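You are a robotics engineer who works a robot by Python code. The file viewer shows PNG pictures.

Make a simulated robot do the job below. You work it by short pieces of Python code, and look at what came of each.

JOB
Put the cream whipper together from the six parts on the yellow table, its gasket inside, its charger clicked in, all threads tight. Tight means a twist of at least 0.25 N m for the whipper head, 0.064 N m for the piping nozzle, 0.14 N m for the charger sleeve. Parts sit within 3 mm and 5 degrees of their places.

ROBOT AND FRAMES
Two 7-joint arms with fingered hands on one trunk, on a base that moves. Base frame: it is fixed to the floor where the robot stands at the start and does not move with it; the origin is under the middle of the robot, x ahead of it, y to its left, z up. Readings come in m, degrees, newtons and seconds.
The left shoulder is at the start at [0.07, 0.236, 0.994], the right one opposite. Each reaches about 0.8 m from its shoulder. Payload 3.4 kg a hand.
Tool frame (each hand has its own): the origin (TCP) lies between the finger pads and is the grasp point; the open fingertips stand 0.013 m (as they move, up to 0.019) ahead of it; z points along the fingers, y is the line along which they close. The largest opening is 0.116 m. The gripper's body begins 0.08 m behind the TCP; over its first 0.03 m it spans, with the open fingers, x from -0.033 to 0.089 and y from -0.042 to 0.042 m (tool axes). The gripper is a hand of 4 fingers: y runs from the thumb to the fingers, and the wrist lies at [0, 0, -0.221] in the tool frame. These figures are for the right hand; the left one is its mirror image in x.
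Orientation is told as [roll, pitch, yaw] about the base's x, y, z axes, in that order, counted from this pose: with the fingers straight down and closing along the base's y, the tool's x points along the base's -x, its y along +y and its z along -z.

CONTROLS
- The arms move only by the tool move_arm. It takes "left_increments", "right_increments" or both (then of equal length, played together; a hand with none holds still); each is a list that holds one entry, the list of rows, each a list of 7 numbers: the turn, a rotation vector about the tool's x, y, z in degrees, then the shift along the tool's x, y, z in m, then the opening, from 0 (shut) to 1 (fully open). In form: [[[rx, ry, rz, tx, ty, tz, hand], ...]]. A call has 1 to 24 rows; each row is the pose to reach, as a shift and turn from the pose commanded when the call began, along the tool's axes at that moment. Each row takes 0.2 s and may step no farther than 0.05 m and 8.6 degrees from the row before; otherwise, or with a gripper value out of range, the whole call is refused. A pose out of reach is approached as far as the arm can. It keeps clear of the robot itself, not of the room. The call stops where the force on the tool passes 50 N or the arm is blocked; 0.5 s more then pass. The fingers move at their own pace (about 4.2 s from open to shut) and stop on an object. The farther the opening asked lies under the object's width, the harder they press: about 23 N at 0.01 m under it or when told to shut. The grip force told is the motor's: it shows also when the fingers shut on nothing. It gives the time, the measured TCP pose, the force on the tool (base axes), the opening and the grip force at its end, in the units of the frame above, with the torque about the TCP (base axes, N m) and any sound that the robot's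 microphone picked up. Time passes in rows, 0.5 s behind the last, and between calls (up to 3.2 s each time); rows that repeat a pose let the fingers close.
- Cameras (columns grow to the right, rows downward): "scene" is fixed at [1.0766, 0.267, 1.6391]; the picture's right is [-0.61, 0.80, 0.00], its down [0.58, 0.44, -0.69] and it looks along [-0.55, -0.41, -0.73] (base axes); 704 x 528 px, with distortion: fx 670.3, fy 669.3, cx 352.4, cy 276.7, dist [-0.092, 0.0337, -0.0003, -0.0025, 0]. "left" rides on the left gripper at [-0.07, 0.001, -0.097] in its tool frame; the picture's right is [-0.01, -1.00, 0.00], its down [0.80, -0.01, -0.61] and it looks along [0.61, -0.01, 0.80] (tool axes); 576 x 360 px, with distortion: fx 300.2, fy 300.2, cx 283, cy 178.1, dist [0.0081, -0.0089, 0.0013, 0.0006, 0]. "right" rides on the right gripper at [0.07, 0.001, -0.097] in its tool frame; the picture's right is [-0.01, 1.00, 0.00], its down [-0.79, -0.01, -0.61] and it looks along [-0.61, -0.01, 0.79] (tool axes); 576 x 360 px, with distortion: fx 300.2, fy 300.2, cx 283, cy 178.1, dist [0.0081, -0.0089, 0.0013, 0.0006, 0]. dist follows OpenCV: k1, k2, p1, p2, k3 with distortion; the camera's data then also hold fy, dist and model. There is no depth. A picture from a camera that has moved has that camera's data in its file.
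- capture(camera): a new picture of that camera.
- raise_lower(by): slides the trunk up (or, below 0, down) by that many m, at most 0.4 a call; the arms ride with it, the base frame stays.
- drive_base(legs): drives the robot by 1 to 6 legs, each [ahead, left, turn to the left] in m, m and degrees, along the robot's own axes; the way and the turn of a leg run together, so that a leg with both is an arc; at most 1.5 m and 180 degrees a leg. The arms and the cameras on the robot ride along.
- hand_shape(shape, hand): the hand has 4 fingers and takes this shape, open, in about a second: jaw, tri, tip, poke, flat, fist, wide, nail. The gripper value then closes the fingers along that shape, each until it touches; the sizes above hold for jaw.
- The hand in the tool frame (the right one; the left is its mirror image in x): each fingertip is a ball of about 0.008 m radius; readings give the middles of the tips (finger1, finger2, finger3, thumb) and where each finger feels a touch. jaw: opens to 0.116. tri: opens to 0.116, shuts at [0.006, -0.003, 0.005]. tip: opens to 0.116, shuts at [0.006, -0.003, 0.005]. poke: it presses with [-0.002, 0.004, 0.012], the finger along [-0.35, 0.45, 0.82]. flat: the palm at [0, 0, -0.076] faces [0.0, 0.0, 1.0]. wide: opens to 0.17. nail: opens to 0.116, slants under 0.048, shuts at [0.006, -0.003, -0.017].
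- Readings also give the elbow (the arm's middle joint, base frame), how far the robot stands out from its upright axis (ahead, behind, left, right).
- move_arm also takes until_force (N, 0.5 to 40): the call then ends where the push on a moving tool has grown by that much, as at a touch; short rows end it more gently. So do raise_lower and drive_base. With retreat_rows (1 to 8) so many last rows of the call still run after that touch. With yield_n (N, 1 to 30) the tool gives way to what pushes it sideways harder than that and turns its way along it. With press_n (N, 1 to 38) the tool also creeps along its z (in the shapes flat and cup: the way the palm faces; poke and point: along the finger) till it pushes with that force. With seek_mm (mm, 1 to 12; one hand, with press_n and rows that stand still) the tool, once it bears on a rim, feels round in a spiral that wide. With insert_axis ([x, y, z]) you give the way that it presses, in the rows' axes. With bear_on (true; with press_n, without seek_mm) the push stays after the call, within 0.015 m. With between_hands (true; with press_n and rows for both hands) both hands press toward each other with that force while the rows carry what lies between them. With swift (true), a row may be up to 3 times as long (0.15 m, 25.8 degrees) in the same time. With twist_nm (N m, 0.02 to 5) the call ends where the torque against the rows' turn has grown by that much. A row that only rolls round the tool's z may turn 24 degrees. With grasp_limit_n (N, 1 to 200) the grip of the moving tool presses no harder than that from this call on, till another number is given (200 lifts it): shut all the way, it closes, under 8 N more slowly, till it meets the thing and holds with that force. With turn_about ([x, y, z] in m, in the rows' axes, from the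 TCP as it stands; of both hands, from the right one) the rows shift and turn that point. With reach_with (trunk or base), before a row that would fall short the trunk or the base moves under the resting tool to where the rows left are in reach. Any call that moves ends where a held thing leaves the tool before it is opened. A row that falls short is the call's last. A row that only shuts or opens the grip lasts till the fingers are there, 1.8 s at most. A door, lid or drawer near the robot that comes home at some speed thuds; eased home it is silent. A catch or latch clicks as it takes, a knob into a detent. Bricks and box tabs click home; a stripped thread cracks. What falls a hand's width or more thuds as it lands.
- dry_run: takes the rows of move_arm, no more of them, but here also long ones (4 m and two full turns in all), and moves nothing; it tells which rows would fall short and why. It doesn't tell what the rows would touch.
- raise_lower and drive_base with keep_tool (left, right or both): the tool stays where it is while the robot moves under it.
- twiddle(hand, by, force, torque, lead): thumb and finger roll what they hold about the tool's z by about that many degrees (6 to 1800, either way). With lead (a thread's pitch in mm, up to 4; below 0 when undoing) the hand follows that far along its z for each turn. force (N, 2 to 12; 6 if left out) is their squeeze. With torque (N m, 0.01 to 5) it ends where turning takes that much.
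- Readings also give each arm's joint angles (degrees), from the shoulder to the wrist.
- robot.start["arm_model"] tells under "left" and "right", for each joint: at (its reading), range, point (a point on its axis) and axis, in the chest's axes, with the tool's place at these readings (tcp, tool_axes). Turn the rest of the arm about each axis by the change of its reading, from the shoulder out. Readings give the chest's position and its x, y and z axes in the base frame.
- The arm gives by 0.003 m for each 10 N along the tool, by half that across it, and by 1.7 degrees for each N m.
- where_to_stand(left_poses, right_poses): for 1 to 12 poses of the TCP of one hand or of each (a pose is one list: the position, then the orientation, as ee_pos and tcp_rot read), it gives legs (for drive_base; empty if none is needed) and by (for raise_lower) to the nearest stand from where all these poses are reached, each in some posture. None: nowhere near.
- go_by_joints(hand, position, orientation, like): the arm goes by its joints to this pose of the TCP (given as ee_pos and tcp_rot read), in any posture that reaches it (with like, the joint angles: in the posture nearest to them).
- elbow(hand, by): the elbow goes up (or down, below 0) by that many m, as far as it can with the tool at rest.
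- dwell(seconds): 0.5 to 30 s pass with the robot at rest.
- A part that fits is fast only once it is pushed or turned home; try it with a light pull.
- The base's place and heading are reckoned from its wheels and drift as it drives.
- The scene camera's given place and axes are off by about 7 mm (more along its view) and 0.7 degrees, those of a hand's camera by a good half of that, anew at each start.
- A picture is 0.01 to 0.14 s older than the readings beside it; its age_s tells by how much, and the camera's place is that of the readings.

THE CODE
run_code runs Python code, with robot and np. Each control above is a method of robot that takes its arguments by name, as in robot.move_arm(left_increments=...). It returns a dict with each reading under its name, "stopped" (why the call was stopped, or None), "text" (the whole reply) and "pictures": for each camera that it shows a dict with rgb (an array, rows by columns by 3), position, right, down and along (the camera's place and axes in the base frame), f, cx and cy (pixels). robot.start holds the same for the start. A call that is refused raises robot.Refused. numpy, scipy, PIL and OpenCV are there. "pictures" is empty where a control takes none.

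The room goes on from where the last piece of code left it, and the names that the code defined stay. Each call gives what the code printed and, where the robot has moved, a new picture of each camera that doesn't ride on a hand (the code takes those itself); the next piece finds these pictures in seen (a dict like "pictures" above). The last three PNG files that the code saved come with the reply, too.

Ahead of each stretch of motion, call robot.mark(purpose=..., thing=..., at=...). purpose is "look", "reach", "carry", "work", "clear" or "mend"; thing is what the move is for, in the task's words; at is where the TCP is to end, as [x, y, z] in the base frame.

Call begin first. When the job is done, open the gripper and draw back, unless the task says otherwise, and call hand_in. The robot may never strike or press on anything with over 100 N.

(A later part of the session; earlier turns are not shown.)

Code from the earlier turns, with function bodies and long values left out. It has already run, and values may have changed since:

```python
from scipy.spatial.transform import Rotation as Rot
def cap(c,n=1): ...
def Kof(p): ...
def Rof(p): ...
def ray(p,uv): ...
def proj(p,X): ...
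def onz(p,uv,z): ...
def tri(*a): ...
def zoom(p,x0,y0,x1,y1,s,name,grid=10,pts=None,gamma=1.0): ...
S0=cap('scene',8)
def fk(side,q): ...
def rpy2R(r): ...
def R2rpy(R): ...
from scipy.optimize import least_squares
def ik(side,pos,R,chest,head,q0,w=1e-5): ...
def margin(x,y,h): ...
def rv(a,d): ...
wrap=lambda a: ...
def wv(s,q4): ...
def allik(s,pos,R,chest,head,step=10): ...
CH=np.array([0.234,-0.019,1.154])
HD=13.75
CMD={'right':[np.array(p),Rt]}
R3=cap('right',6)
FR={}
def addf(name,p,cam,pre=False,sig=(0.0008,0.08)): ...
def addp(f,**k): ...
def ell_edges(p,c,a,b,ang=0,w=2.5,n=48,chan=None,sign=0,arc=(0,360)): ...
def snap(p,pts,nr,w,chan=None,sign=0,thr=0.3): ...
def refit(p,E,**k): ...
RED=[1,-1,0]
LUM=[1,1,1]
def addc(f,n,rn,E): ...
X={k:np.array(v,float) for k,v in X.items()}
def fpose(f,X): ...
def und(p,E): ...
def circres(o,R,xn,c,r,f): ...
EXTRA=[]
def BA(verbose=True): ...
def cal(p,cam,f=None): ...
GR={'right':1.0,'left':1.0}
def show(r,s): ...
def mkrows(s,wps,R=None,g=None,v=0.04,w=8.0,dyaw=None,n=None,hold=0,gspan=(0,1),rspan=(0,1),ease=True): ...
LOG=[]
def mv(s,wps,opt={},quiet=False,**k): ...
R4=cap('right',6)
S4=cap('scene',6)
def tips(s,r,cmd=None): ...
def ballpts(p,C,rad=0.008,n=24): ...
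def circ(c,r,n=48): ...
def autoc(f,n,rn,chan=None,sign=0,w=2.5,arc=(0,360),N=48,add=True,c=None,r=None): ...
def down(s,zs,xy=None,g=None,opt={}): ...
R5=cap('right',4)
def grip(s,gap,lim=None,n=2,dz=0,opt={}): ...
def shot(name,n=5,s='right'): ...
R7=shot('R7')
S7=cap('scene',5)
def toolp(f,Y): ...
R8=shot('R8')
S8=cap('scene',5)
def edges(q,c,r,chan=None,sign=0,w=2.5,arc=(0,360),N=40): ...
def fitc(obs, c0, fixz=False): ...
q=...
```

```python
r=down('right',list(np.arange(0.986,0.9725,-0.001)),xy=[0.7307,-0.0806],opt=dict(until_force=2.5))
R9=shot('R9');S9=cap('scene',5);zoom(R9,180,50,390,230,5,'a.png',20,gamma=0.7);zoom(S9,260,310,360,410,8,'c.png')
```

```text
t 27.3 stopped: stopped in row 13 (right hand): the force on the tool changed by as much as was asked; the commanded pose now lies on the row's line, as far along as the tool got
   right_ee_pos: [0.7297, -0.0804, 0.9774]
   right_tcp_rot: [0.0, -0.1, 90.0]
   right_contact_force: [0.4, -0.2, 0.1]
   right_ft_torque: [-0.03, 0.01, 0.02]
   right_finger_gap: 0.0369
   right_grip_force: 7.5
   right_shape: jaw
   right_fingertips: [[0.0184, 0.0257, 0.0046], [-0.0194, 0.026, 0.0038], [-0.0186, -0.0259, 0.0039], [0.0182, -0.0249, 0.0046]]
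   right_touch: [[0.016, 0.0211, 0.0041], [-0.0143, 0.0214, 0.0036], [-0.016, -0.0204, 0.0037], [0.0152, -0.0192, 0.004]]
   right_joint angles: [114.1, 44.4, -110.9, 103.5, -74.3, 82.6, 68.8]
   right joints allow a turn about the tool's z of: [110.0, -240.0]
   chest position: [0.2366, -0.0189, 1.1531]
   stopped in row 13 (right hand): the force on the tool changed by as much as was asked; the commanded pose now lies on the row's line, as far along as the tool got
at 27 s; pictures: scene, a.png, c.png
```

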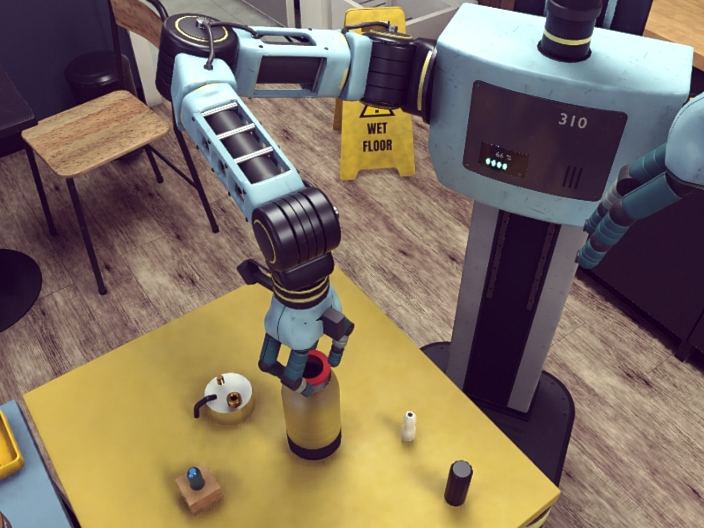

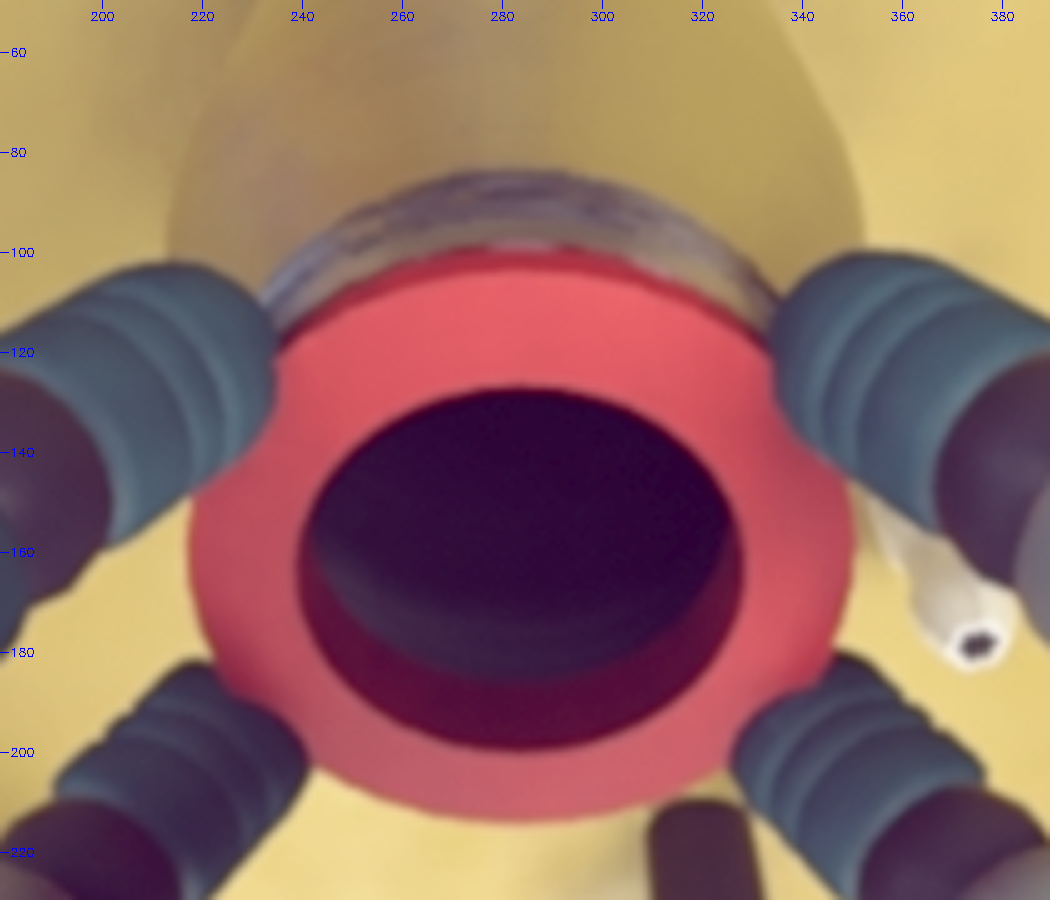

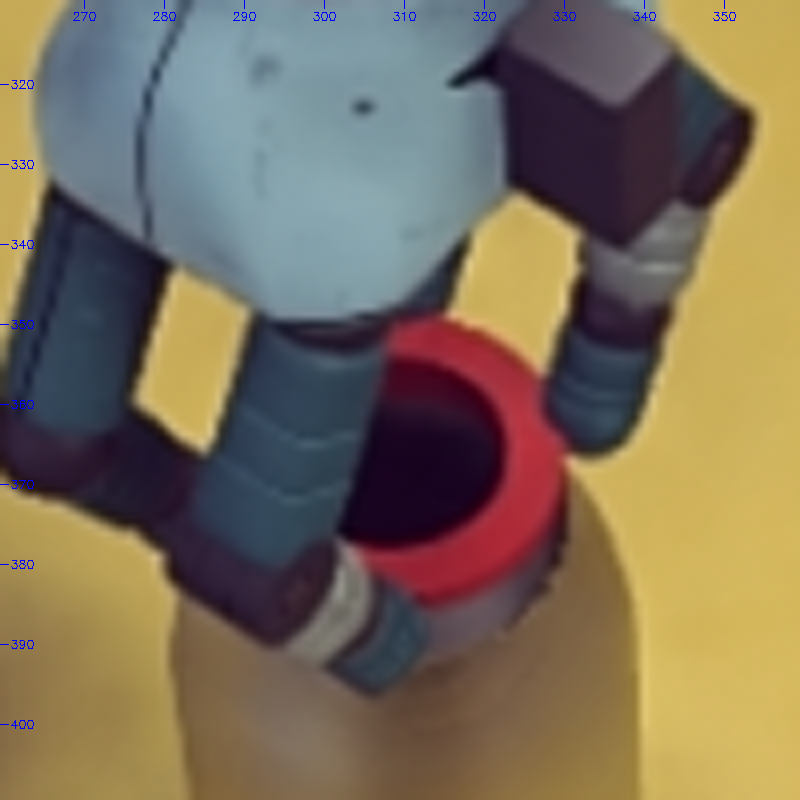

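```python
x,y,z=CMD['right'][0]
robot.mark(purpose="clear",thing="gasket",at=[x,y,z])
r=grip('right',0.058,n=1)
robot.mark(purpose="reach",thing="whipper head",at=[0.759,-0.2158,0.826])
r=mv('right',[[x,y,z+0.03],[0.745,-0.15,1.025],[0.758,-0.212,0.98],[0.759,-0.2158,0.885]],dyaw=90,g=0.076/0.116,v=0.025,rspan=(0.08,0.95),gspan=(0,0.4))
R10=shot('R10');S10=cap('scene',5);zoom(R10,100,0,470,280,4,'a.png',20,gamma=0.7);zoom(S10,260,330,360,410,8,'c.png')
```

```text
t 29.0 stopped: None
   right_ee_pos: [0.7313, -0.0802, 0.9767]
   right_tcp_rot: [0.1, -0.1, 90.0]
   right_contact_force: [0.9, -1.0, -0.2]
   right_mean force: [0.44, -0.07, 0.08]
   right_ft_torque: [-0.03, -0.01, -0.02]
   right_finger_gap: 0.0579
   right_grip_force: 0.0
   right_shape: jaw
   right_fingertips: [[0.019, 0.0374, 0.0045], [-0.0191, 0.0364, 0.0049], [-0.0194, -0.0368, 0.0039], [0.0186, -0.0363, 0.0043]]
   right_joint angles: [114.0, 44.5, -111.0, 103.5, -74.3, 82.6, 68.7]
   right joints allow a turn about the tool's z of: [110.0, -240.0]
   chest position: [0.2365, -0.0189, 1.1531]
t 32.7 stopped: None
   right_ee_pos: [0.7587, -0.2173, 0.8844]
   right_tcp_rot: [0.1, 0.2, -179.8]
   right_contact_force: [0.5, -0.1, -0.5]
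   right_ft_torque: [-0.01, 0.0, -0.02]
   right_finger_gap: 0.0741
   right_grip_force: 0.0
   right_shape: jaw
   right_fingertips: [[0.019, 0.0466, 0.0049], [-0.0189, 0.046, 0.0049], [-0.0188, -0.046, 0.0051], [0.0194, -0.0458, 0.0044]]
   right_joint angles: [102.1, 65.1, -112.5, 103.7, -88.0, 77.5, -39.0]
   right joints allow a turn about the tool's z of: [210.0, -130.0]
   chest position: [0.2364, -0.0195, 1.1529]
   rows 16 meas-cmd mm [-0.3 -1.5 -0.6]
at 33 s; pictures: scene, a.png, c.png
```

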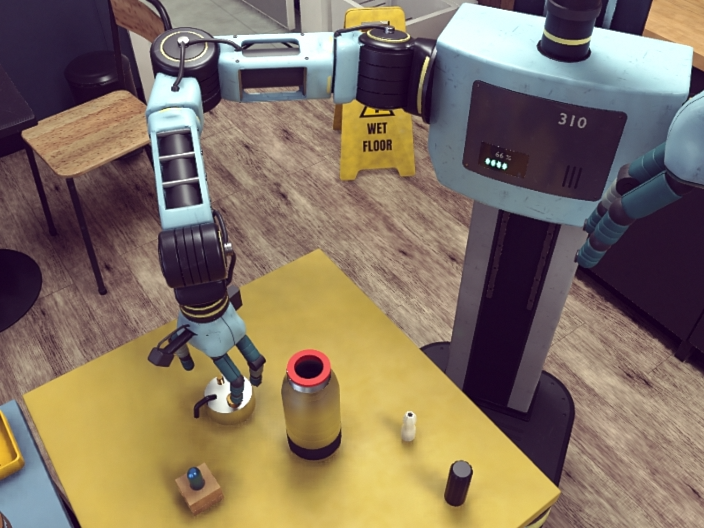

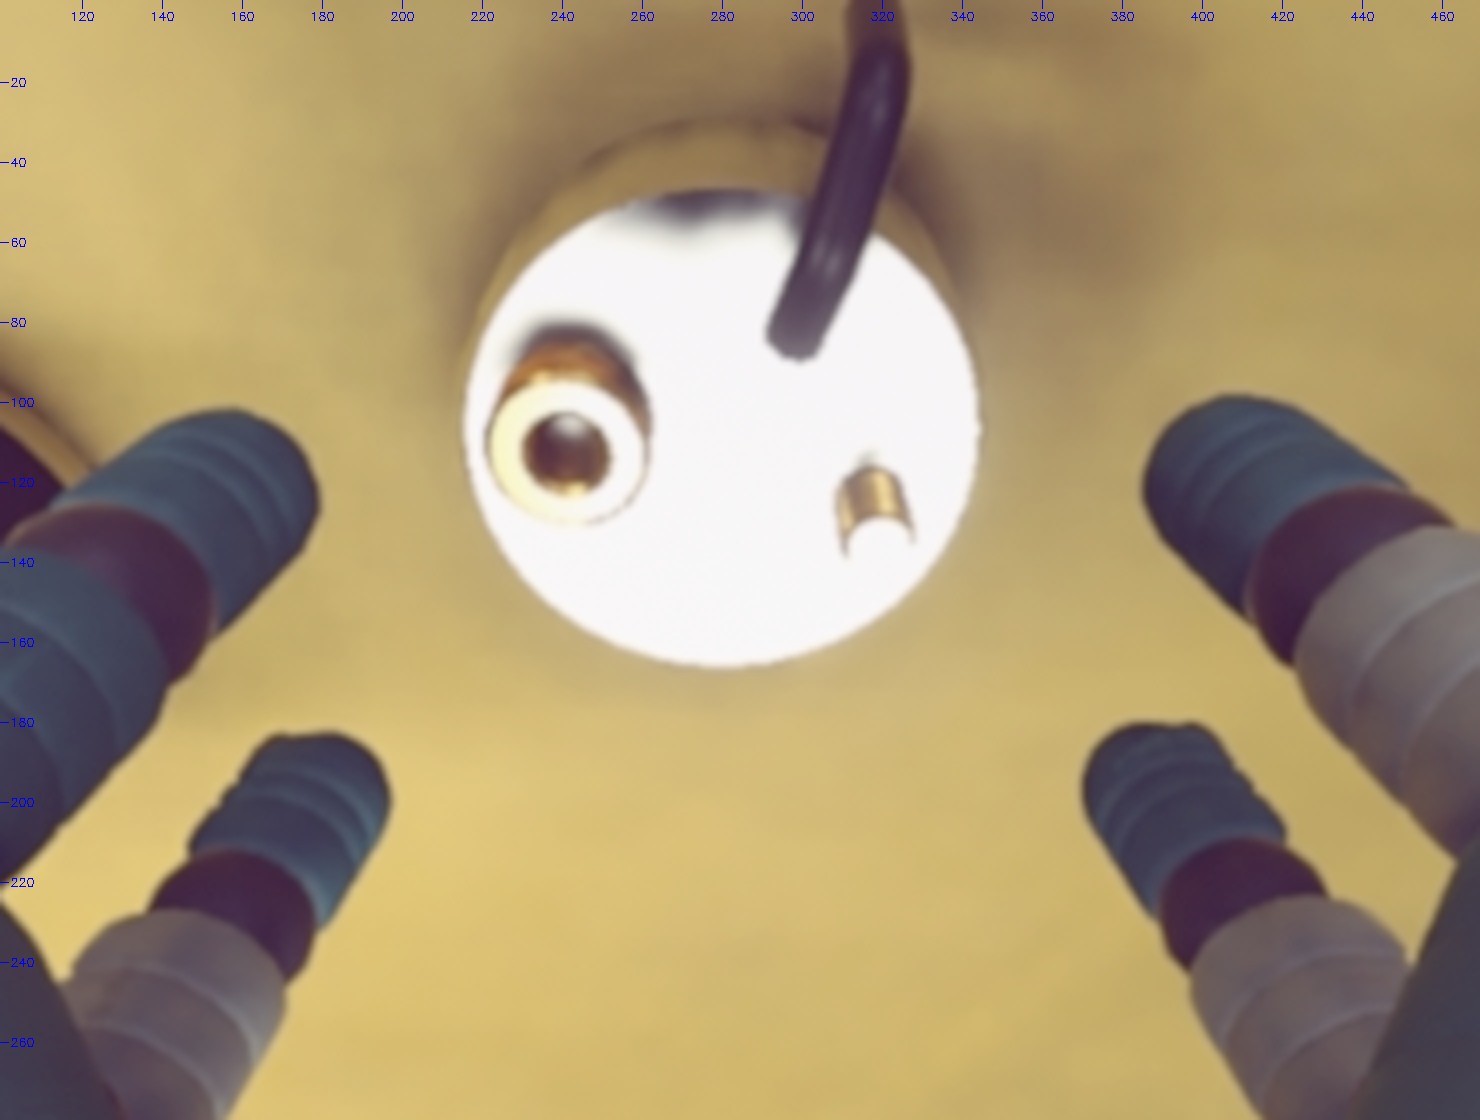

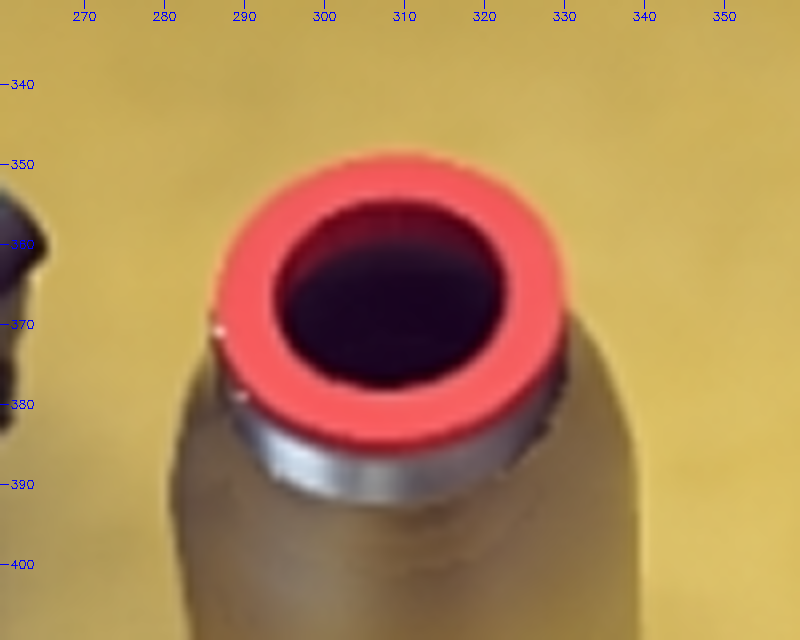

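```python
autoc('R10','head','rh',[0,0,1],-1,w=5,arc=(25,315));addp('R10',inlet=(241,112.7))
addp('R8',noz=(372,173.3));addp('R9',noz=(375.2,178.3))
X['rmo']=np.array([0.0264]);autoc('R8','mouth','rmo',[0,-1,1],-1,w=5,arc=(240,300),N=20);autoc('R7','mouth','rmo',[0,0,1],-1,w=3,arc=(220,320),N=20);autoc('R7','mouth','rmo',[0,0,1],-1,w=3,arc=(50,130),N=20)
BA()
qs=cal(S10,'scene');c=X['mouth']+[0,0,0.003]
G0=fitc([(qs,edges(qs,c,0.0178,[1,0,0],1),0.0178,0)],c,True);print('gasket',G0)
m=X['mouth'];zoom(qs,265,335,360,470,7,'a.png',pts=proj(qs,np.vstack([circ([m[0],m[1],z],0.0378) for z in (0.803,0.822,0.88,0.92,0.935)])))
for yaw in (5,10,15):
    o=[a for a in allik('left',[0.734,-0.080,0.885],rpy2R([0,-90,yaw]),CH,HD,10) if a[1][5]>0]
    for a in o[:2]: print('L',yaw,round(a[0]),a[1].round(),a[2].round(2))
pL=[0.60,-0.095,0.95];RL=rpy2R([0,-90,10])
o=[a for a in allik('left',pL,RL,CH,HD,5) if a[1][5]>0];qL=o[0][1];print(o[0])
q0=np.array(LOG[-1]['left_joint angles'])
for s in np.linspace(0,1,9):
    a,b,c=fk('left',q0+s*(qL-q0)); print((rv([0,0,1],HD)@a+CH).round(3),(rv([0,0,1],HD)@b)[:,2].round(2),(rv([0,0,1],HD)@c[5]+CH).round(3))
```

```text
circ R0 mouth 48 -0.57 0.07
  circ R3 head 42 0.42 0.15
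  circ R7 gh 48 0.5 0.21
inlet [ 764.5 -197.4  844.5] +- [0.6 0.6 1.5]
spig [ 752.  -236.4  844.3] +- [0.6 0.6 1.5]
noz [646.3  18.6 856.3] +- [0.7 0.7 1.4]
b1 [ 857.9 -163.3  833.7] +- [0.5 0.6 1.4]
b2 [ 870.  -121.7  833.6] +- [0.7 0.7 1.5]
b3 [ 899.2 -175.7  834. ] +- [0.6 0.7 1.5]
tc [ 426.8 -321.6  800.1] +- [1.2 1.4 1. ]
tcl [595.1 231.  800.1] +- [1.2 1.2 1.1]
slv [685.4 119.9 876.9] +- [0.9 0.9 1.5]
gasket [ 877.5 -255.4  811.9] +- [0.5 0.6 1.5]
mouth [730.4 -81.2 972.4] +- [0.5 0.5 1.4]
head [ 758.7 -216.5  832.8] +- [0.5 0.5 1.4]
rg [26.5] +- [0.2]
rm [22.5] +- [0.3]
rh [33.9] +- [0.3]
m_scene [-12.1  -3.4   9.5   5.2  -1.4   5.8] +- [2.3 2.8 2.2 2.8 2.7 2.1]
m_left [ 0.4  1.9 -2.  -4.9  3.4  2. ] +- [1.9 1.9 2.1 3.3 3.2 2.9]
m_right [-0.4  1.3  0.7  2.4  5.1 -0.3] +- [0.5 0.9 1.3 1.6 2.  2.4]
drift [ 3.1 -2.8 -4.8] +- [1.7 2.2 2.8]
f_R0 [ 0.1 -0.1 -0.1 -0.1 -0.7 -0.1] +- [0.8 0.8 0.7 1.3 1.2 1.4]
f_R2 [-0.1 -0.3  0.3 -0.5  0.  -0.3] +- [0.7 0.7 0.7 1.2 1.1 1.2]
f_R3 [-0.1  0.2  0.2 -0.   0.3 -0.4] +- [0.5 0.5 0.6 1.3 1.3 1.2]
f_L2 [-0.1 -0.   0.1 -0.3  0.2  0. ] +- [0.8 0.8 0.8 1.4 1.4 1.4]
f_R4 [-0.5  0.4 -0.3 -0.1  0.3  0.1] +- [0.5 0.5 0.6 1.3 1.3 1.3]
rgi [18.] +- [0.2]
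gh [ 730.5  -78.7 1009.1] +- [0.5 0.6 1.7]
f_R7 [0.2 0.6 0.2 0.5 0.3 0.6] +- [0.4 0.5 0.7 1.3 1.3 1.3]
f_R5 [ 0.2 -0.6 -0.3 -0.2  0.  -0. ] +- [0.5 0.5 0.7 1.4 1.3 1.4]
rmo [26.] +- [0.3]
f_R8 [-0.4 -0.4  0.1 -0.2  0.5  0.5] +- [0.5 0.6 0.7 1.3 1.3 1.3]
f_R9 [ 0.4 -0.2 -0.3 -0.3 -0.4 -0.2] +- [0.6 0.7 0.7 1.3 1.3 1.4]
f_R10 [ 0.2  0.6  0.1  0.3 -0.2  0. ] +- [0.6 0.6 0.7 1.4 1.4 1.4]
gasket (array([ 0.7295, -0.0813,  0.9754]), np.float64(0.1))
L 5 12 [ 35. -11. -91.  72. 125.  78.   6.] [0.41 0.18 0.94]
L 5 11 [ 29. -12. -84.  72. 117.  73.   3.] [0.39 0.18 0.93]
L 10 7 [ 34. -16. -90.  66. 124.  82.   7.] [0.41 0.16 0.94]
L 10 7 [ 28. -16. -84.  66. 116.  77.   4.] [0.39 0.15 0.93]
L 15 2 [ 33. -21. -89.  59. 123.  85.   8.] [0.4  0.14 0.95]
L 15 2 [ 39. -21. -96.  59. 131.  89.  11.] [0.42 0.14 0.96]
(np.float64(11.661430962433855), array([ 15.074 , -11.3386, -91.0152,  93.907 , 105.4547,  91.2705,
       -14.4386]), array([0.329 , 0.1626, 0.9004]))
[0.664 0.242 1.302] [ 0. -0. -1.] [0.663 0.242 1.523]
[0.66  0.139 1.184] [-0.39 -0.29 -0.88] [0.745 0.203 1.378]
[0.611 0.046 1.118] [-0.73 -0.48 -0.49] [0.772 0.153 1.226]
[ 0.561 -0.021  1.107] [-0.85 -0.53  0.08] [0.748 0.096 1.09 ]
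[ 0.541 -0.057  1.126] [-0.65 -0.42  0.63] [0.686 0.035 0.986]
[ 0.559 -0.068  1.135] [-0.2  -0.2   0.96] [ 0.602 -0.023  0.923]
[ 0.595 -0.067  1.107] [0.36 0.03 0.93] [ 0.514 -0.073  0.901]
[ 0.617 -0.071  1.038] [0.81 0.18 0.56] [ 0.438 -0.11   0.914]
[ 0.6   -0.094  0.95 ] [0.98 0.17 0.  ] [ 0.382 -0.133  0.95 ]
at 33 s; pictures: a.png
```

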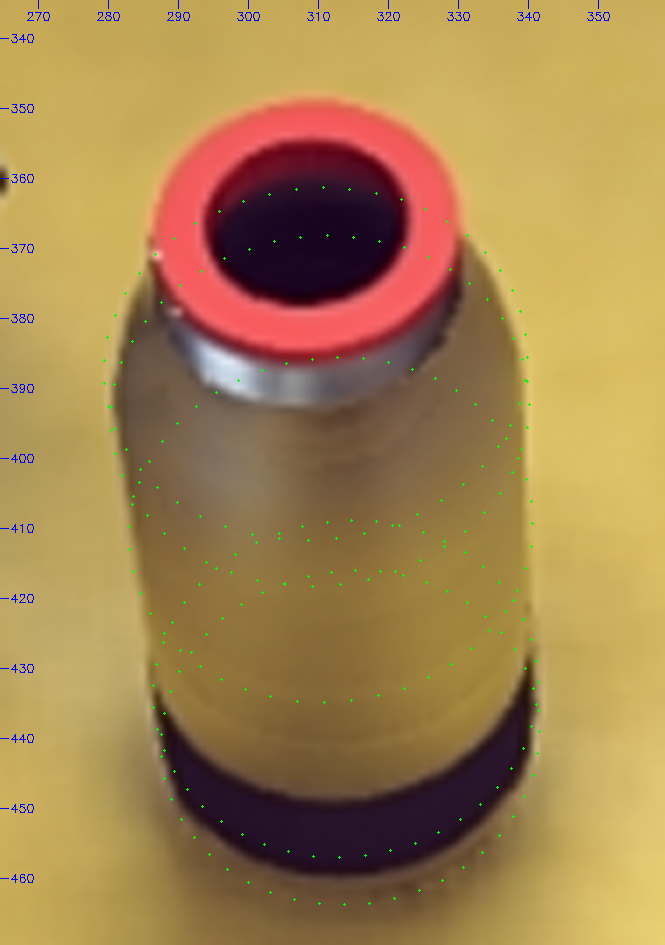

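```python
CMD['left']=[np.mean([l['left_ee_pos'] for l in LOG],0),rpy2R([0,0,13.8])];print(CMD['left'][0],np.std([l['left_ee_pos'] for l in LOG],0))
RL=rpy2R([0,-90,9]);aL=RL[:,2];B=np.r_[X['mouth'][:2],0.888]
wl=[[0.62,0.08,1.12],[0.60,-0.075,0.945],B-0.07*aL]
rows,end,g=mkrows('left',wl,R=RL,v=0.04,rspan=(0,0.85));print(len(rows))
print(robot.dry_run(left_increments=[rows.tolist()])['text'])
rows,end,g=mkrows('left',wl+[B],R=RL,v=0.04,rspan=(0,0.8));print(len(rows))
print(robot.dry_run(left_increments=[rows.tolist()])['text'])
```

```text
[0.6688 0.2415 1.2979] [0.0003 0.0002 0.0005]
18
left hand would fall short: row 11, 12, 13, 14, 15, 16, 17, 18 (row 11: the arm would meet the robot's body; short by 0.003 m and 1.0 degrees; the last pose is in reach with the trunk moved by -0.35 m; with reach_with the robot looks for a place from which the rows are in reach)
left fingertips at the last pose, as now bent (base frame): [[0.654, -0.026, 0.907], [0.654, -0.026, 0.869], [0.674, -0.156, 0.869], [0.674, -0.156, 0.907]]
20
left hand would fall short: row 12, 13, 14, 15, 16, 17, 18, 19, 20 (row 12: the arm would meet the robot's body; short by 0.034 m and 6.0 degrees; the last pose is in reach with the trunk moved by -0.3 m; with reach_with the robot looks for a place from which the rows are in reach)
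left fingertips at the last pose, as now bent (base frame): [[0.723, -0.015, 0.907], [0.723, -0.015, 0.869], [0.743, -0.145, 0.869], [0.743, -0.145, 0.907]]
at 33 s; pictures: scene
```

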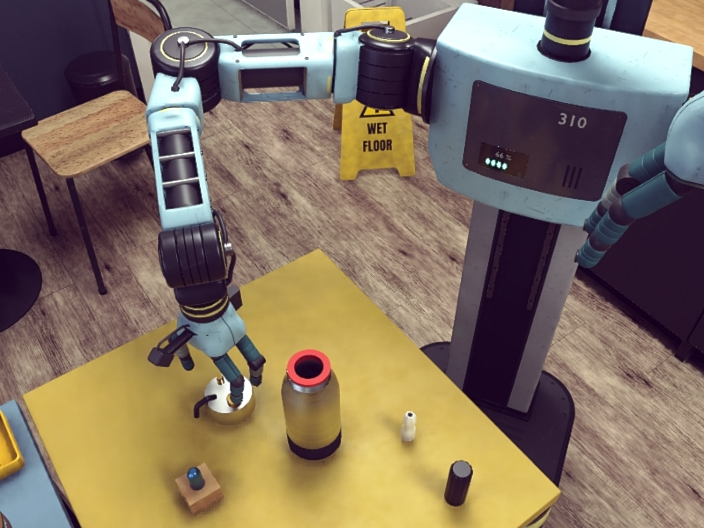

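```python
def prow(s,p,R,g=None):
    p0,R0_=CMD[s];return np.r_[Rot.from_matrix(R0_.T@R).as_rotvec(degrees=True),(np.array(p)-p0)@R0_,GR[s] if g is None else g].tolist()
def dry(s,poses): return robot.dry_run(**{s+'_increments':[[prow(s,*a) for a in poses]]})['text'].split('\n')[0]
for yaw in (9,0,-10,-20):
  for pit in (-90,-75,-60):
    R_=rpy2R([0,pit,yaw]);a=R_[:,2]
    print(yaw,pit,dry('left',[([0.66,0.02,1.05],rpy2R([0,-50,-15])),(B-0.075*a+[0,0,0.03],rpy2R([0,pit+10,min(yaw,-5)])),(B,R_)]))
```

```text
9 -90 left hand would fall short: row 2, 3 (row 2: the arm would meet the robot's body; short by 0.05 m and 9.0 degrees; the last pose is in reach with the trunk moved by -0.3 m; with reach_with the robot looks for a place from which the rows are in reach)
9 -75 left hand would fall short: row 2, 3 (row 2: the arm would meet the robot's body; short by 0.02 m and 2.0 degrees; the last pose is in reach with the trunk moved by -0.05 m; with reach_with the robot looks for a place from which the rows are in reach)
9 -60 left hand would fall short: row 3 (row 3: the arm would meet the robot's body; short by 0.073 m and 14.0 degrees; another posture of the arm reaches the last pose; with reach_with the robot looks for a place from which the rows are in reach)
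0 -90 left hand would fall short: row 2, 3 (row 2: the arm would meet the robot's body; short by 0.048 m and 9.0 degrees; the last pose is in reach with the trunk moved by -0.05 m; with reach_with the robot looks for a place from which the rows are in reach)
0 -75 every row is in reach
0 -60 every row is in reach
-10 -90 left hand would fall short: row 2, 3 (row 2: joint 2, 5 at its end (1 is at the shoulder); short by 0.007 m and 1.0 degrees; another posture of the arm reaches the last pose; with reach_with the robot looks for a place from which the rows are in reach)
-10 -75 left hand would fall short: row 3 (row 3: the arm would meet the robot's body; short by 0.004 m and 0.0 degrees; another posture of the arm reaches the last pose; with reach_with the robot looks for a place from which the rows are in reach)
-10 -60 every row is in reach
-20 -90 left hand would fall short: row 2, 3 (row 2: the arm would meet the robot's body; short by 0.035 m and 7.0 degrees; another posture of the arm reaches the last pose; with reach_with the robot looks for a place from which the rows are in reach)
-20 -75 left hand would fall short: row 3 (row 3: the arm would meet the robot's body; short by 0.051 m and 6.0 degrees; another posture of the arm reaches the last pose; with reach_with the robot looks for a place from which the rows are in reach)
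-20 -60 every row is in reach
at 33 s; pictures: scene
```

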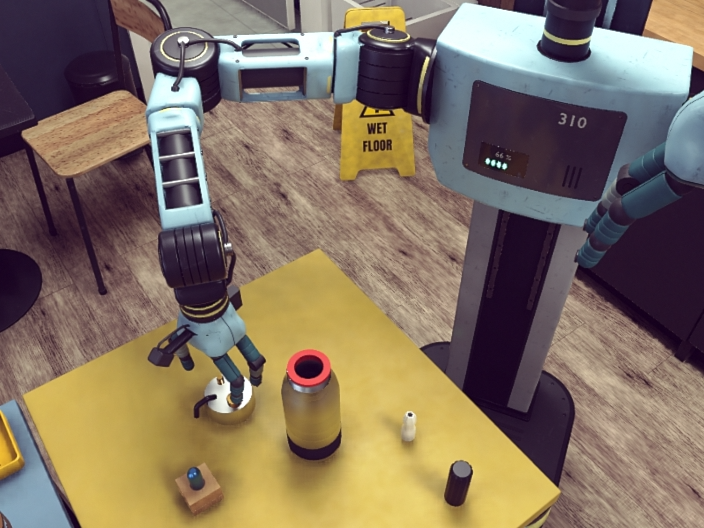

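```python
def onpl(p,uv,k,v):
    o,d=ray(p,uv);return o+d*(v-o[k])/d[k]
q=cal(S4,'scene');p4,R4m=R4['cmd']
print('knuckle',(onpl(q,(175,386),1,p4[1]+0.019)-p4)@R4m,(onpl(q,(107,444),1,p4[1]+0.019)-p4)@R4m)
for uv in [(143.5,391),(149,404.5),(132.5,382.5)]: print('block',(onpl(q,uv,0,p4[0])-p4)@R4m)
print('lever tip',tri((cal(S0,'scene'),(196.3,416)),(cal(R3,'right','R3'),(362,65)))[0]-X['head'])
RL=rpy2R([0,-73,0])@rv([0,0,1],180);aL=RL[:,2];B=np.r_[X['mouth'][:2],0.884];print(R2rpy(RL))
for pp in (B,B-0.075*aL):
    o=[a for a in allik('left',pp,RL,CH,HD,10) if a[1][5]<0]
    for a in o[:7]: print('L',round(a[0]),a[1].round(),a[2].round(2))
pL=np.array([0.64,-0.06,0.99]);RL0=rpy2R([0,-70,-8])@rv([0,0,1],180)
o=[a for a in allik('left',pL,RL0,CH,HD,10) if a[1][5]<0]
for a in o[:7]: print('P',round(a[0]),a[1].round(),a[2].round(2))
qL=o[0][1]
for s in np.linspace(0,1,9):
    a,b,c=fk('left',q0+s*(qL-q0)); print((rv([0,0,1],HD)@a+CH).round(3),(rv([0,0,1],HD)@b)[:,2].round(2),(rv([0,0,1],HD)@b)[:,0].round(2),(rv([0,0,1],HD)@c[5]+CH).round(3))
print(robot.where_to_stand(left_poses=[[*B,*R2rpy(RL)],[*(B-0.075*aL),*R2rpy(RL)],[*pL,*R2rpy(RL0)]]))
```

```text
knuckle [-0.019   0.0557 -0.0392] [-0.019  -0.0562 -0.0442]
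block [-0.0495  0.     -0.121 ]
block [-0.0491  0.     -0.092 ]
block [-0.03    0.     -0.1211]
lever tip [ 0.0485 -0.0191 -0.0209]
[   0.   73. -180.]
L 17 [ 44.  -6. -91.  86. -28. -80.  -5.] [0.44 0.21 0.96]
L 16 [ 37.  -7. -85.  86. -35. -76. -10.] [0.42 0.21 0.94]
L 16 [ 51.  -7. -97.  86. -21. -82.   1.] [0.46 0.22 0.98]
L 15 [ 30.  -8. -78.  86. -41. -72. -16.] [0.39 0.2  0.93]
L 15 [  59.   -8. -103.   86.  -15.  -84.    7.] [0.48 0.21 1.01]
L 13 [ 23. -10. -73.  86. -47. -68. -21.] [0.37 0.18 0.91]
L 13 [  65.  -10. -109.   86.   -8.  -85.   14.] [0.49 0.21 1.04]
L 19 [ 35.  -4. -90. 101. -37. -89. -13.] [0.4  0.22 0.93]
L 19 [ 27.  -4. -85. 101. -43. -84. -18.] [0.38 0.21 0.91]
L 19 [ 43.  -4. -96. 101. -30. -93.  -6.] [0.43 0.22 0.95]
L 18 [ 19.  -5. -80. 101. -49. -79. -23.] [0.35 0.2  0.9 ]
L 18 [  51.   -5. -101.  101.  -22.  -96.    0.] [0.46 0.22 0.98]
L 16 [ 11.  -7. -75. 101. -55. -73. -28.] [0.31 0.18 0.89]
L 16 [  59.   -7. -106.  101.  -15.  -98.    7.] [0.48 0.22 1.01]
P 22 [ 33.   1. -80. 122. -28. -91. -33.] [0.4  0.24 0.93]
P 22 [ 25.  -1. -75. 122. -33. -87. -40.] [0.37 0.22 0.91]
P 21 [ 42.   2. -84. 122. -22. -94. -25.] [0.43 0.25 0.95]
P 19 [ 16.  -4. -72. 122. -38. -82. -47.] [0.33 0.2  0.9 ]
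P 18 [  96.   -5. -110.  122.   18.  -96.   24.] [0.52 0.24 1.17]
P 18 [ 51.   3. -88. 122. -16. -97. -17.] [0.46 0.26 0.98]
P 17 [  87.   -2. -106.  122.   12.  -98.   16.] [0.52 0.25 1.13]
[0.664 0.242 1.302] [ 0. -0. -1.] [-0.97 -0.24 -0.  ] [0.663 0.242 1.523]
[0.75  0.153 1.174] [ 0.08 -0.2  -0.98] [-0.99 -0.14 -0.05] [0.732 0.197 1.39 ]
[0.777 0.038 1.067] [ 0.12 -0.48 -0.87] [-0.99 -0.14 -0.06] [0.75  0.144 1.259]
[ 0.759 -0.076  1.005] [ 0.16 -0.74 -0.65] [-0.98 -0.22  0.01] [0.725 0.088 1.149]
[ 0.726 -0.163  0.994] [ 0.25 -0.9  -0.35] [-0.92 -0.34  0.2 ] [0.669 0.036 1.072]
[ 0.699 -0.203  1.014] [ 0.45 -0.89 -0.08] [-0.77 -0.43  0.48] [ 0.6   -0.005  1.031]
[ 0.686 -0.19   1.034] [ 0.7  -0.72  0.05] [-0.48 -0.42  0.77] [ 0.532 -0.032  1.023]
[ 0.675 -0.136  1.028] [ 0.9  -0.43 -0.05] [-0.08 -0.28  0.95] [ 0.475 -0.04   1.039]
[ 0.641 -0.059  0.991] [ 0.93 -0.13 -0.34] [ 0.34 -0.05  0.94] [ 0.434 -0.031  1.066]
{'stopped': None, 'text': 'legs: []\nby: 0.0', 'legs': [], 'by': 0.0, 'pictures': {}}
at 33 s; pictures: scene
```

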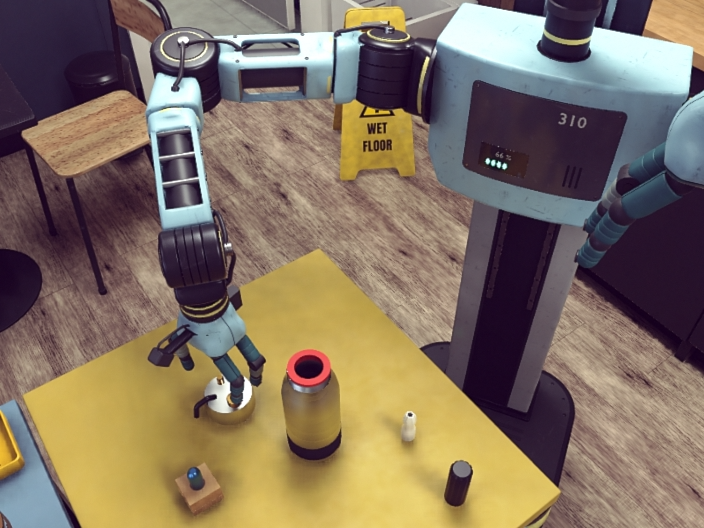

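```python
for z,pit,yaw in [(0.85,-75,0),(0.85,-80,0),(0.85,-78,-4),(0.85,-82,-5)]:
    R_=rpy2R([0,pit,yaw]);a=R_[:,2];B=np.r_[X['mouth'][:2],z]
    for rs in (0.8,0.92):
        rows,end,g=mkrows('left',[[0.665,0.04,1.10],[0.66,-0.075,0.93],B-0.045*a+[0,0,0.008],B],R=R_,v=0.04,rspan=(0,rs))
        print(z,pit,yaw,rs,len(rows),robot.dry_run(left_increments=[rows.tolist()])['text'].split('\n')[0])
```

```text
0.85 -75 0 0.8 18 left hand would fall short: row 12, 16, 17, 18 (row 12: the arm would meet the robot's body; short by 0.028 m and 4.0 degrees; the last pose is in reach with the trunk moved by -0.05 m; with reach_with the robot looks for a place from which the rows are in reach)
0.85 -75 0 0.92 18 left hand would fall short: row 12, 16, 17, 18 (row 12: the arm would meet the robot's body; short by 0.017 m and 2.0 degrees; the last pose is in reach with the trunk moved by -0.05 m; with reach_with the robot looks for a place from which the rows are in reach)
0.85 -80 0 0.8 18 left hand would fall short: row 12, 15, 16, 17, 18 (row 12: the arm would meet the robot's body; short by 0.036 m and 6.0 degrees; the last pose is in reach with the trunk moved by -0.05 m; with reach_with the robot looks for a place from which the rows are in reach)
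0.85 -80 0 0.92 18 left hand would fall short: row 12, 16, 17, 18 (row 12: the arm would meet the robot's body; short by 0.024 m and 3.0 degrees; the last pose is in reach with the trunk moved by -0.05 m; with reach_with the robot looks for a place from which the rows are in reach)
0.85 -78 -4 0.8 18 left hand would fall short: row 12, 15, 16, 17, 18 (row 12: the arm would meet the robot's body; short by 0.027 m and 4.0 degrees; another posture of the arm reaches the last pose; with reach_with the robot looks for a place from which the rows are in reach)
0.85 -78 -4 0.92 18 left hand would fall short: row 12, 16, 17, 18 (row 12: the arm would meet the robot's body; short by 0.017 m and 2.0 degrees; another posture of the arm reaches the last pose; with reach_with the robot looks for a place from which the rows are in reach)
0.85 -82 -5 0.8 19 left hand would fall short: row 12, 15, 16, 17, 18, 19 (row 12: the arm would meet the robot's body; short by 0.006 m and 1.0 degrees; another posture of the arm reaches the last pose; with reach_with the robot looks for a place from which the rows are in reach)
0.85 -82 -5 0.92 19 left hand would fall short: row 13, 16, 17, 18, 19 (row 13: the arm would meet the robot's body; short by 0.031 m and 5.0 degrees; another posture of the arm reaches the last pose; with reach_with the robot looks for a place from which the rows are in reach)
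at 33 s; pictures: scene
```

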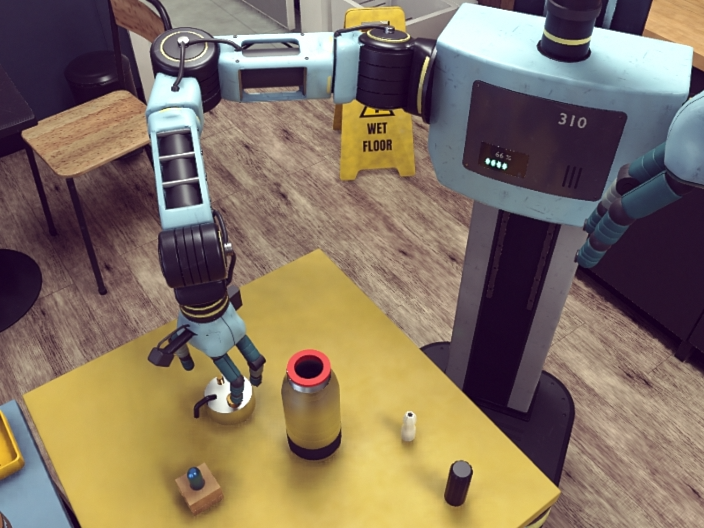

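```python
robot.mark(purpose="reach",thing="whipper head",at=[0.759,-0.2162,0.827])
r=robot.raise_lower(by=-0.058);LOG.append(r);show(r,'right');print(r['left_ee_pos'])
for s in CMD: CMD[s][0]=CMD[s][0]+[0,0,-0.058]
CH=CH+[0,0,-0.058]
R11=shot('R11');zoom(R11,100,0,470,280,3,'a.png',20,gamma=0.7)
for z,pit,yaw in [(0.852,-78,3),(0.852,-78,0),(0.856,-83,0),(0.852,-78,-3)]:
    R_=rpy2R([0,pit,yaw]);a=R_[:,2];B=np.r_[X['mouth'][:2],z]
    for rs in (0.8,0.92):
        rows,end,g=mkrows('left',[[0.665,0.04,1.08],[0.66,-0.075,0.93],B-0.045*a+[0,0,0.008],B],R=R_,v=0.035,rspan=(0,rs))
        print(z,pit,yaw,rs,len(rows),robot.dry_run(left_increments=[rows.tolist()])['text'].split('\n')[0])
```

```text
t 34.0 stopped: None
   right_ee_pos: [0.7594, -0.2164, 0.8262]
   right_tcp_rot: [0.0, 0.3, -179.9]
   right_contact_force: [-1.3, 1.0, -0.5]
   right_ft_torque: [-0.02, 0.0, 0.01]
   right_finger_gap: 0.0741
   right_grip_force: 0.0
   right_shape: jaw
   right_fingertips: [[0.019, 0.0466, 0.0049], [-0.0189, 0.046, 0.0049], [-0.0188, -0.046, 0.0051], [0.0194, -0.0458, 0.0044]]
   right_joint angles: [103.9, 64.7, -114.7, 103.7, -87.3, 76.7, -38.9]
   chest position: [0.2358, -0.0187, 1.0947]
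[0.6684, 0.2406, 1.2416]
0.852 -78 3 0.8 20 left hand would fall short: row 13 (row 13: the arm would meet the robot's body; short by 0.008 m and 1.0 degrees; another posture of the arm reaches the last pose; with reach_with the robot looks for a place from which the rows are in reach)
0.852 -78 3 0.92 20 left hand would fall short: row 14 (row 14: the arm would meet the robot's body; short by 0.025 m and 4.0 degrees; another posture of the arm reaches the last pose; with reach_with the robot looks for a place from which the rows are in reach)
0.852 -78 0 0.8 20 left hand would fall short: row 13 (row 13: the arm would meet the robot's body; short by 0.004 m and 1.0 degrees; another posture of the arm reaches the last pose; with reach_with the robot looks for a place from which the rows are in reach)
0.852 -78 0 0.92 20 left hand would fall short: row 14 (row 14: the arm would meet the robot's body; short by 0.02 m and 3.0 degrees; another posture of the arm reaches the last pose; with reach_with the robot looks for a place from which the rows are in reach)
0.856 -83 0 0.8 20 left hand would fall short: row 13, 17, 18, 19, 20 (row 13: the arm would meet the robot's body; short by 0.008 m and 1.0 degrees; another posture of the arm reaches the last pose; with reach_with the robot looks for a place from which the rows are in reach)
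0.856 -83 0 0.92 20 left hand would fall short: row 14, 18, 19, 20 (row 14: the arm would meet the robot's body; short by 0.025 m and 4.0 degrees; another posture of the arm reaches the last pose; with reach_with the robot looks for a place from which the rows are in reach)
0.852 -78 -3 0.8 20 left hand would fall short: row 14 (row 14: the arm would meet the robot's body; short by 0.029 m and 5.0 degrees; another posture of the arm reaches the last pose; with reach_with the robot looks for a place from which the rows are in reach)
0.852 -78 -3 0.92 20 left hand would fall short: row 14 (row 14: the arm would meet the robot's body; short by 0.016 m and 3.0 degrees; another posture of the arm reaches the last pose; with reach_with the robot looks for a place from which the rows are in reach)
at 34 s; pictures: scene, a.png
```

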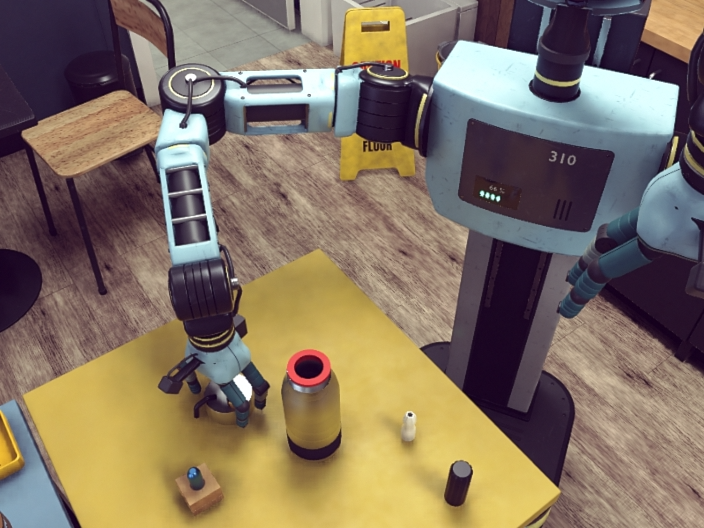

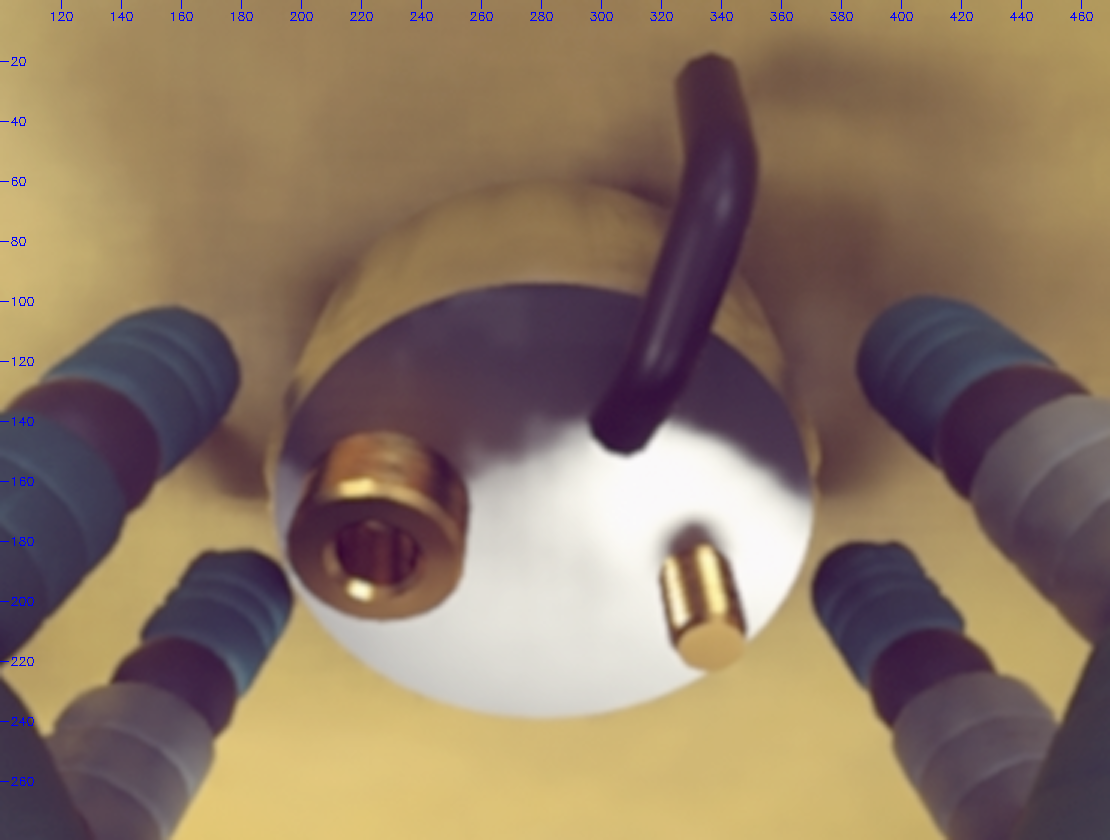

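```python
good=[]
B=np.r_[X['mouth'][:2],0.852]
for yaw in (6,3):
  R_=rpy2R([0,-78,yaw]);a=R_[:,2]
  for w1,w2 in [([0.70,0.14,1.07],[0.655,-0.06,0.93]),([0.65,0.16,1.02],[0.65,-0.06,0.93]),([0.69,0.02,1.12],[0.68,-0.08,0.97]),([0.72,0.1,1.12],[0.685,-0.08,1.0]),([0.62,0.1,1.05],[0.645,-0.07,0.92])]:
    for rs in (0.5,0.7,0.9):
        wl=[w1,w2,B-0.035*a+[0,0,0.012],B]
        rows,end,g=mkrows('left',wl,R=R_,v=0.035,rspan=(0,rs))
        if len(rows)>24: continue
        t=robot.dry_run(left_increments=[rows.tolist()])['text'].split('\n')[0]
        print(yaw,w1,rs,len(rows),t[:130])
```

```text
6 [0.7, 0.14, 1.07] 0.5 22 left hand would fall short: row 16 (row 16: the arm would meet the robot's body; short by 0.025 m and 0.0 degrees; the last pose i
6 [0.7, 0.14, 1.07] 0.7 20 left hand would fall short: row 13 (row 13: the arm would meet the robot's body; short by 0.019 m and 4.0 degrees; the last pose i
6 [0.7, 0.14, 1.07] 0.9 20 left hand would fall short: row 14 (row 14: the arm would meet the robot's body; short by 0.02 m and 3.0 degrees; the last pose is
6 [0.65, 0.16, 1.02] 0.5 22 left hand would fall short: row 9, 10, 11, 18 (row 9: joint 4 at its end (1 is at the shoulder); short by 0.008 m and 3.0 degrees;
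6 [0.65, 0.16, 1.02] 0.7 22 left hand would fall short: row 15 (row 15: the arm would meet the robot's body; short by 0.02 m and 3.0 degrees; the last pose is
6 [0.65, 0.16, 1.02] 0.9 22 left hand would fall short: row 16 (row 16: the arm would meet the robot's body; short by 0.026 m and 4.0 degrees; the last pose i
6 [0.69, 0.02, 1.12] 0.5 22 left hand would fall short: row 13 (row 13: the arm would meet the robot's body; short by 0.008 m and 0.0 degrees; the last pose i
6 [0.69, 0.02, 1.12] 0.7 20 left hand would fall short: row 13 (row 13: the arm would meet the robot's body; short by 0.031 m and 6.0 degrees; the last pose i
6 [0.69, 0.02, 1.12] 0.9 20 left hand would fall short: row 13 (row 13: the arm would meet the robot's body; short by 0.011 m and 2.0 degrees; the last pose i
6 [0.72, 0.1, 1.12] 0.5 22 left hand would fall short: row 13 (row 13: the arm would meet the robot's body; short by 0.026 m and 0.0 degrees; the last pose i
6 [0.72, 0.1, 1.12] 0.7 22 left hand would fall short: row 13 (row 13: the arm would meet the robot's body; short by 0.004 m and 1.0 degrees; the last pose i
6 [0.72, 0.1, 1.12] 0.9 22 left hand would fall short: row 14 (row 14: the arm would meet the robot's body; short by 0.013 m and 2.0 degrees; the last pose i
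6 [0.62, 0.1, 1.05] 0.5 22 left hand would fall short: row 10, 17 (row 10: joint 4 at its end (1 is at the shoulder); short by 0.008 m and 3.0 degrees; the l
6 [0.62, 0.1, 1.05] 0.7 20 left hand would fall short: row 13 (row 13: the arm would meet the robot's body; short by 0.029 m and 5.0 degrees; the last pose i
6 [0.62, 0.1, 1.05] 0.9 20 left hand would fall short: row 14 (row 14: the arm would meet the robot's body; short by 0.029 m and 5.0 degrees; the last pose i
3 [0.7, 0.14, 1.07] 0.5 22 left hand would fall short: row 17 (row 17: the arm would meet the robot's body; short by 0.019 m and 0.0 degrees; another posture
3 [0.7, 0.14, 1.07] 0.7 20 left hand would fall short: row 13 (row 13: the arm would meet the robot's body; short by 0.011 m and 2.0 degrees; another posture
3 [0.7, 0.14, 1.07] 0.9 20 left hand would fall short: row 14 (row 14: the arm would meet the robot's body; short by 0.016 m and 3.0 degrees; another posture
3 [0.65, 0.16, 1.02] 0.5 22 left hand would fall short: row 9, 10, 11, 12 (row 9: joint 4 at its end (1 is at the shoulder); short by 0.011 m and 4.0 degrees;
3 [0.65, 0.16, 1.02] 0.7 22 left hand would fall short: row 15 (row 15: the arm would meet the robot's body; short by 0.008 m and 1.0 degrees; another posture
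3 [0.65, 0.16, 1.02] 0.9 22 left hand would fall short: row 16 (row 16: the arm would meet the robot's body; short by 0.018 m and 3.0 degrees; another posture
3 [0.69, 0.02, 1.12] 0.5 22 left hand would fall short: row 14 (row 14: the arm would meet the robot's body; short by 0.029 m and 0.0 degrees; another posture
3 [0.69, 0.02, 1.12] 0.7 20 left hand would fall short: row 13 (row 13: the arm would meet the robot's body; short by 0.026 m and 5.0 degrees; another posture
3 [0.69, 0.02, 1.12] 0.9 20 left hand would fall short: row 13 (row 13: the arm would meet the robot's body; short by 0.005 m and 1.0 degrees; another posture
3 [0.72, 0.1, 1.12] 0.5 22 left hand would fall short: row 13 (row 13: the arm would meet the robot's body; short by 0.007 m and 0.0 degrees; another posture
3 [0.72, 0.1, 1.12] 0.7 22 left hand would fall short: row 14 (row 14: the arm would meet the robot's body; short by 0.022 m and 5.0 degrees; another posture
3 [0.72, 0.1, 1.12] 0.9 22 left hand would fall short: row 14 (row 14: the arm would meet the robot's body; short by 0.006 m and 1.0 degrees; another posture
3 [0.62, 0.1, 1.05] 0.5 22 left hand would fall short: row 9, 10, 11, 16 (row 9: joint 4 at its end (1 is at the shoulder); short by 0.005 m and 1.0 degrees;
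3 [0.62, 0.1, 1.05] 0.7 20 left hand would fall short: row 13 (row 13: the arm would meet the robot's body; short by 0.025 m and 5.0 degrees; another posture
3 [0.62, 0.1, 1.05] 0.9 20 left hand would fall short: row 14 (row 14: the arm would meet the robot's body; short by 0.026 m and 4.0 degrees; another posture
at 34 s; pictures: scene
```

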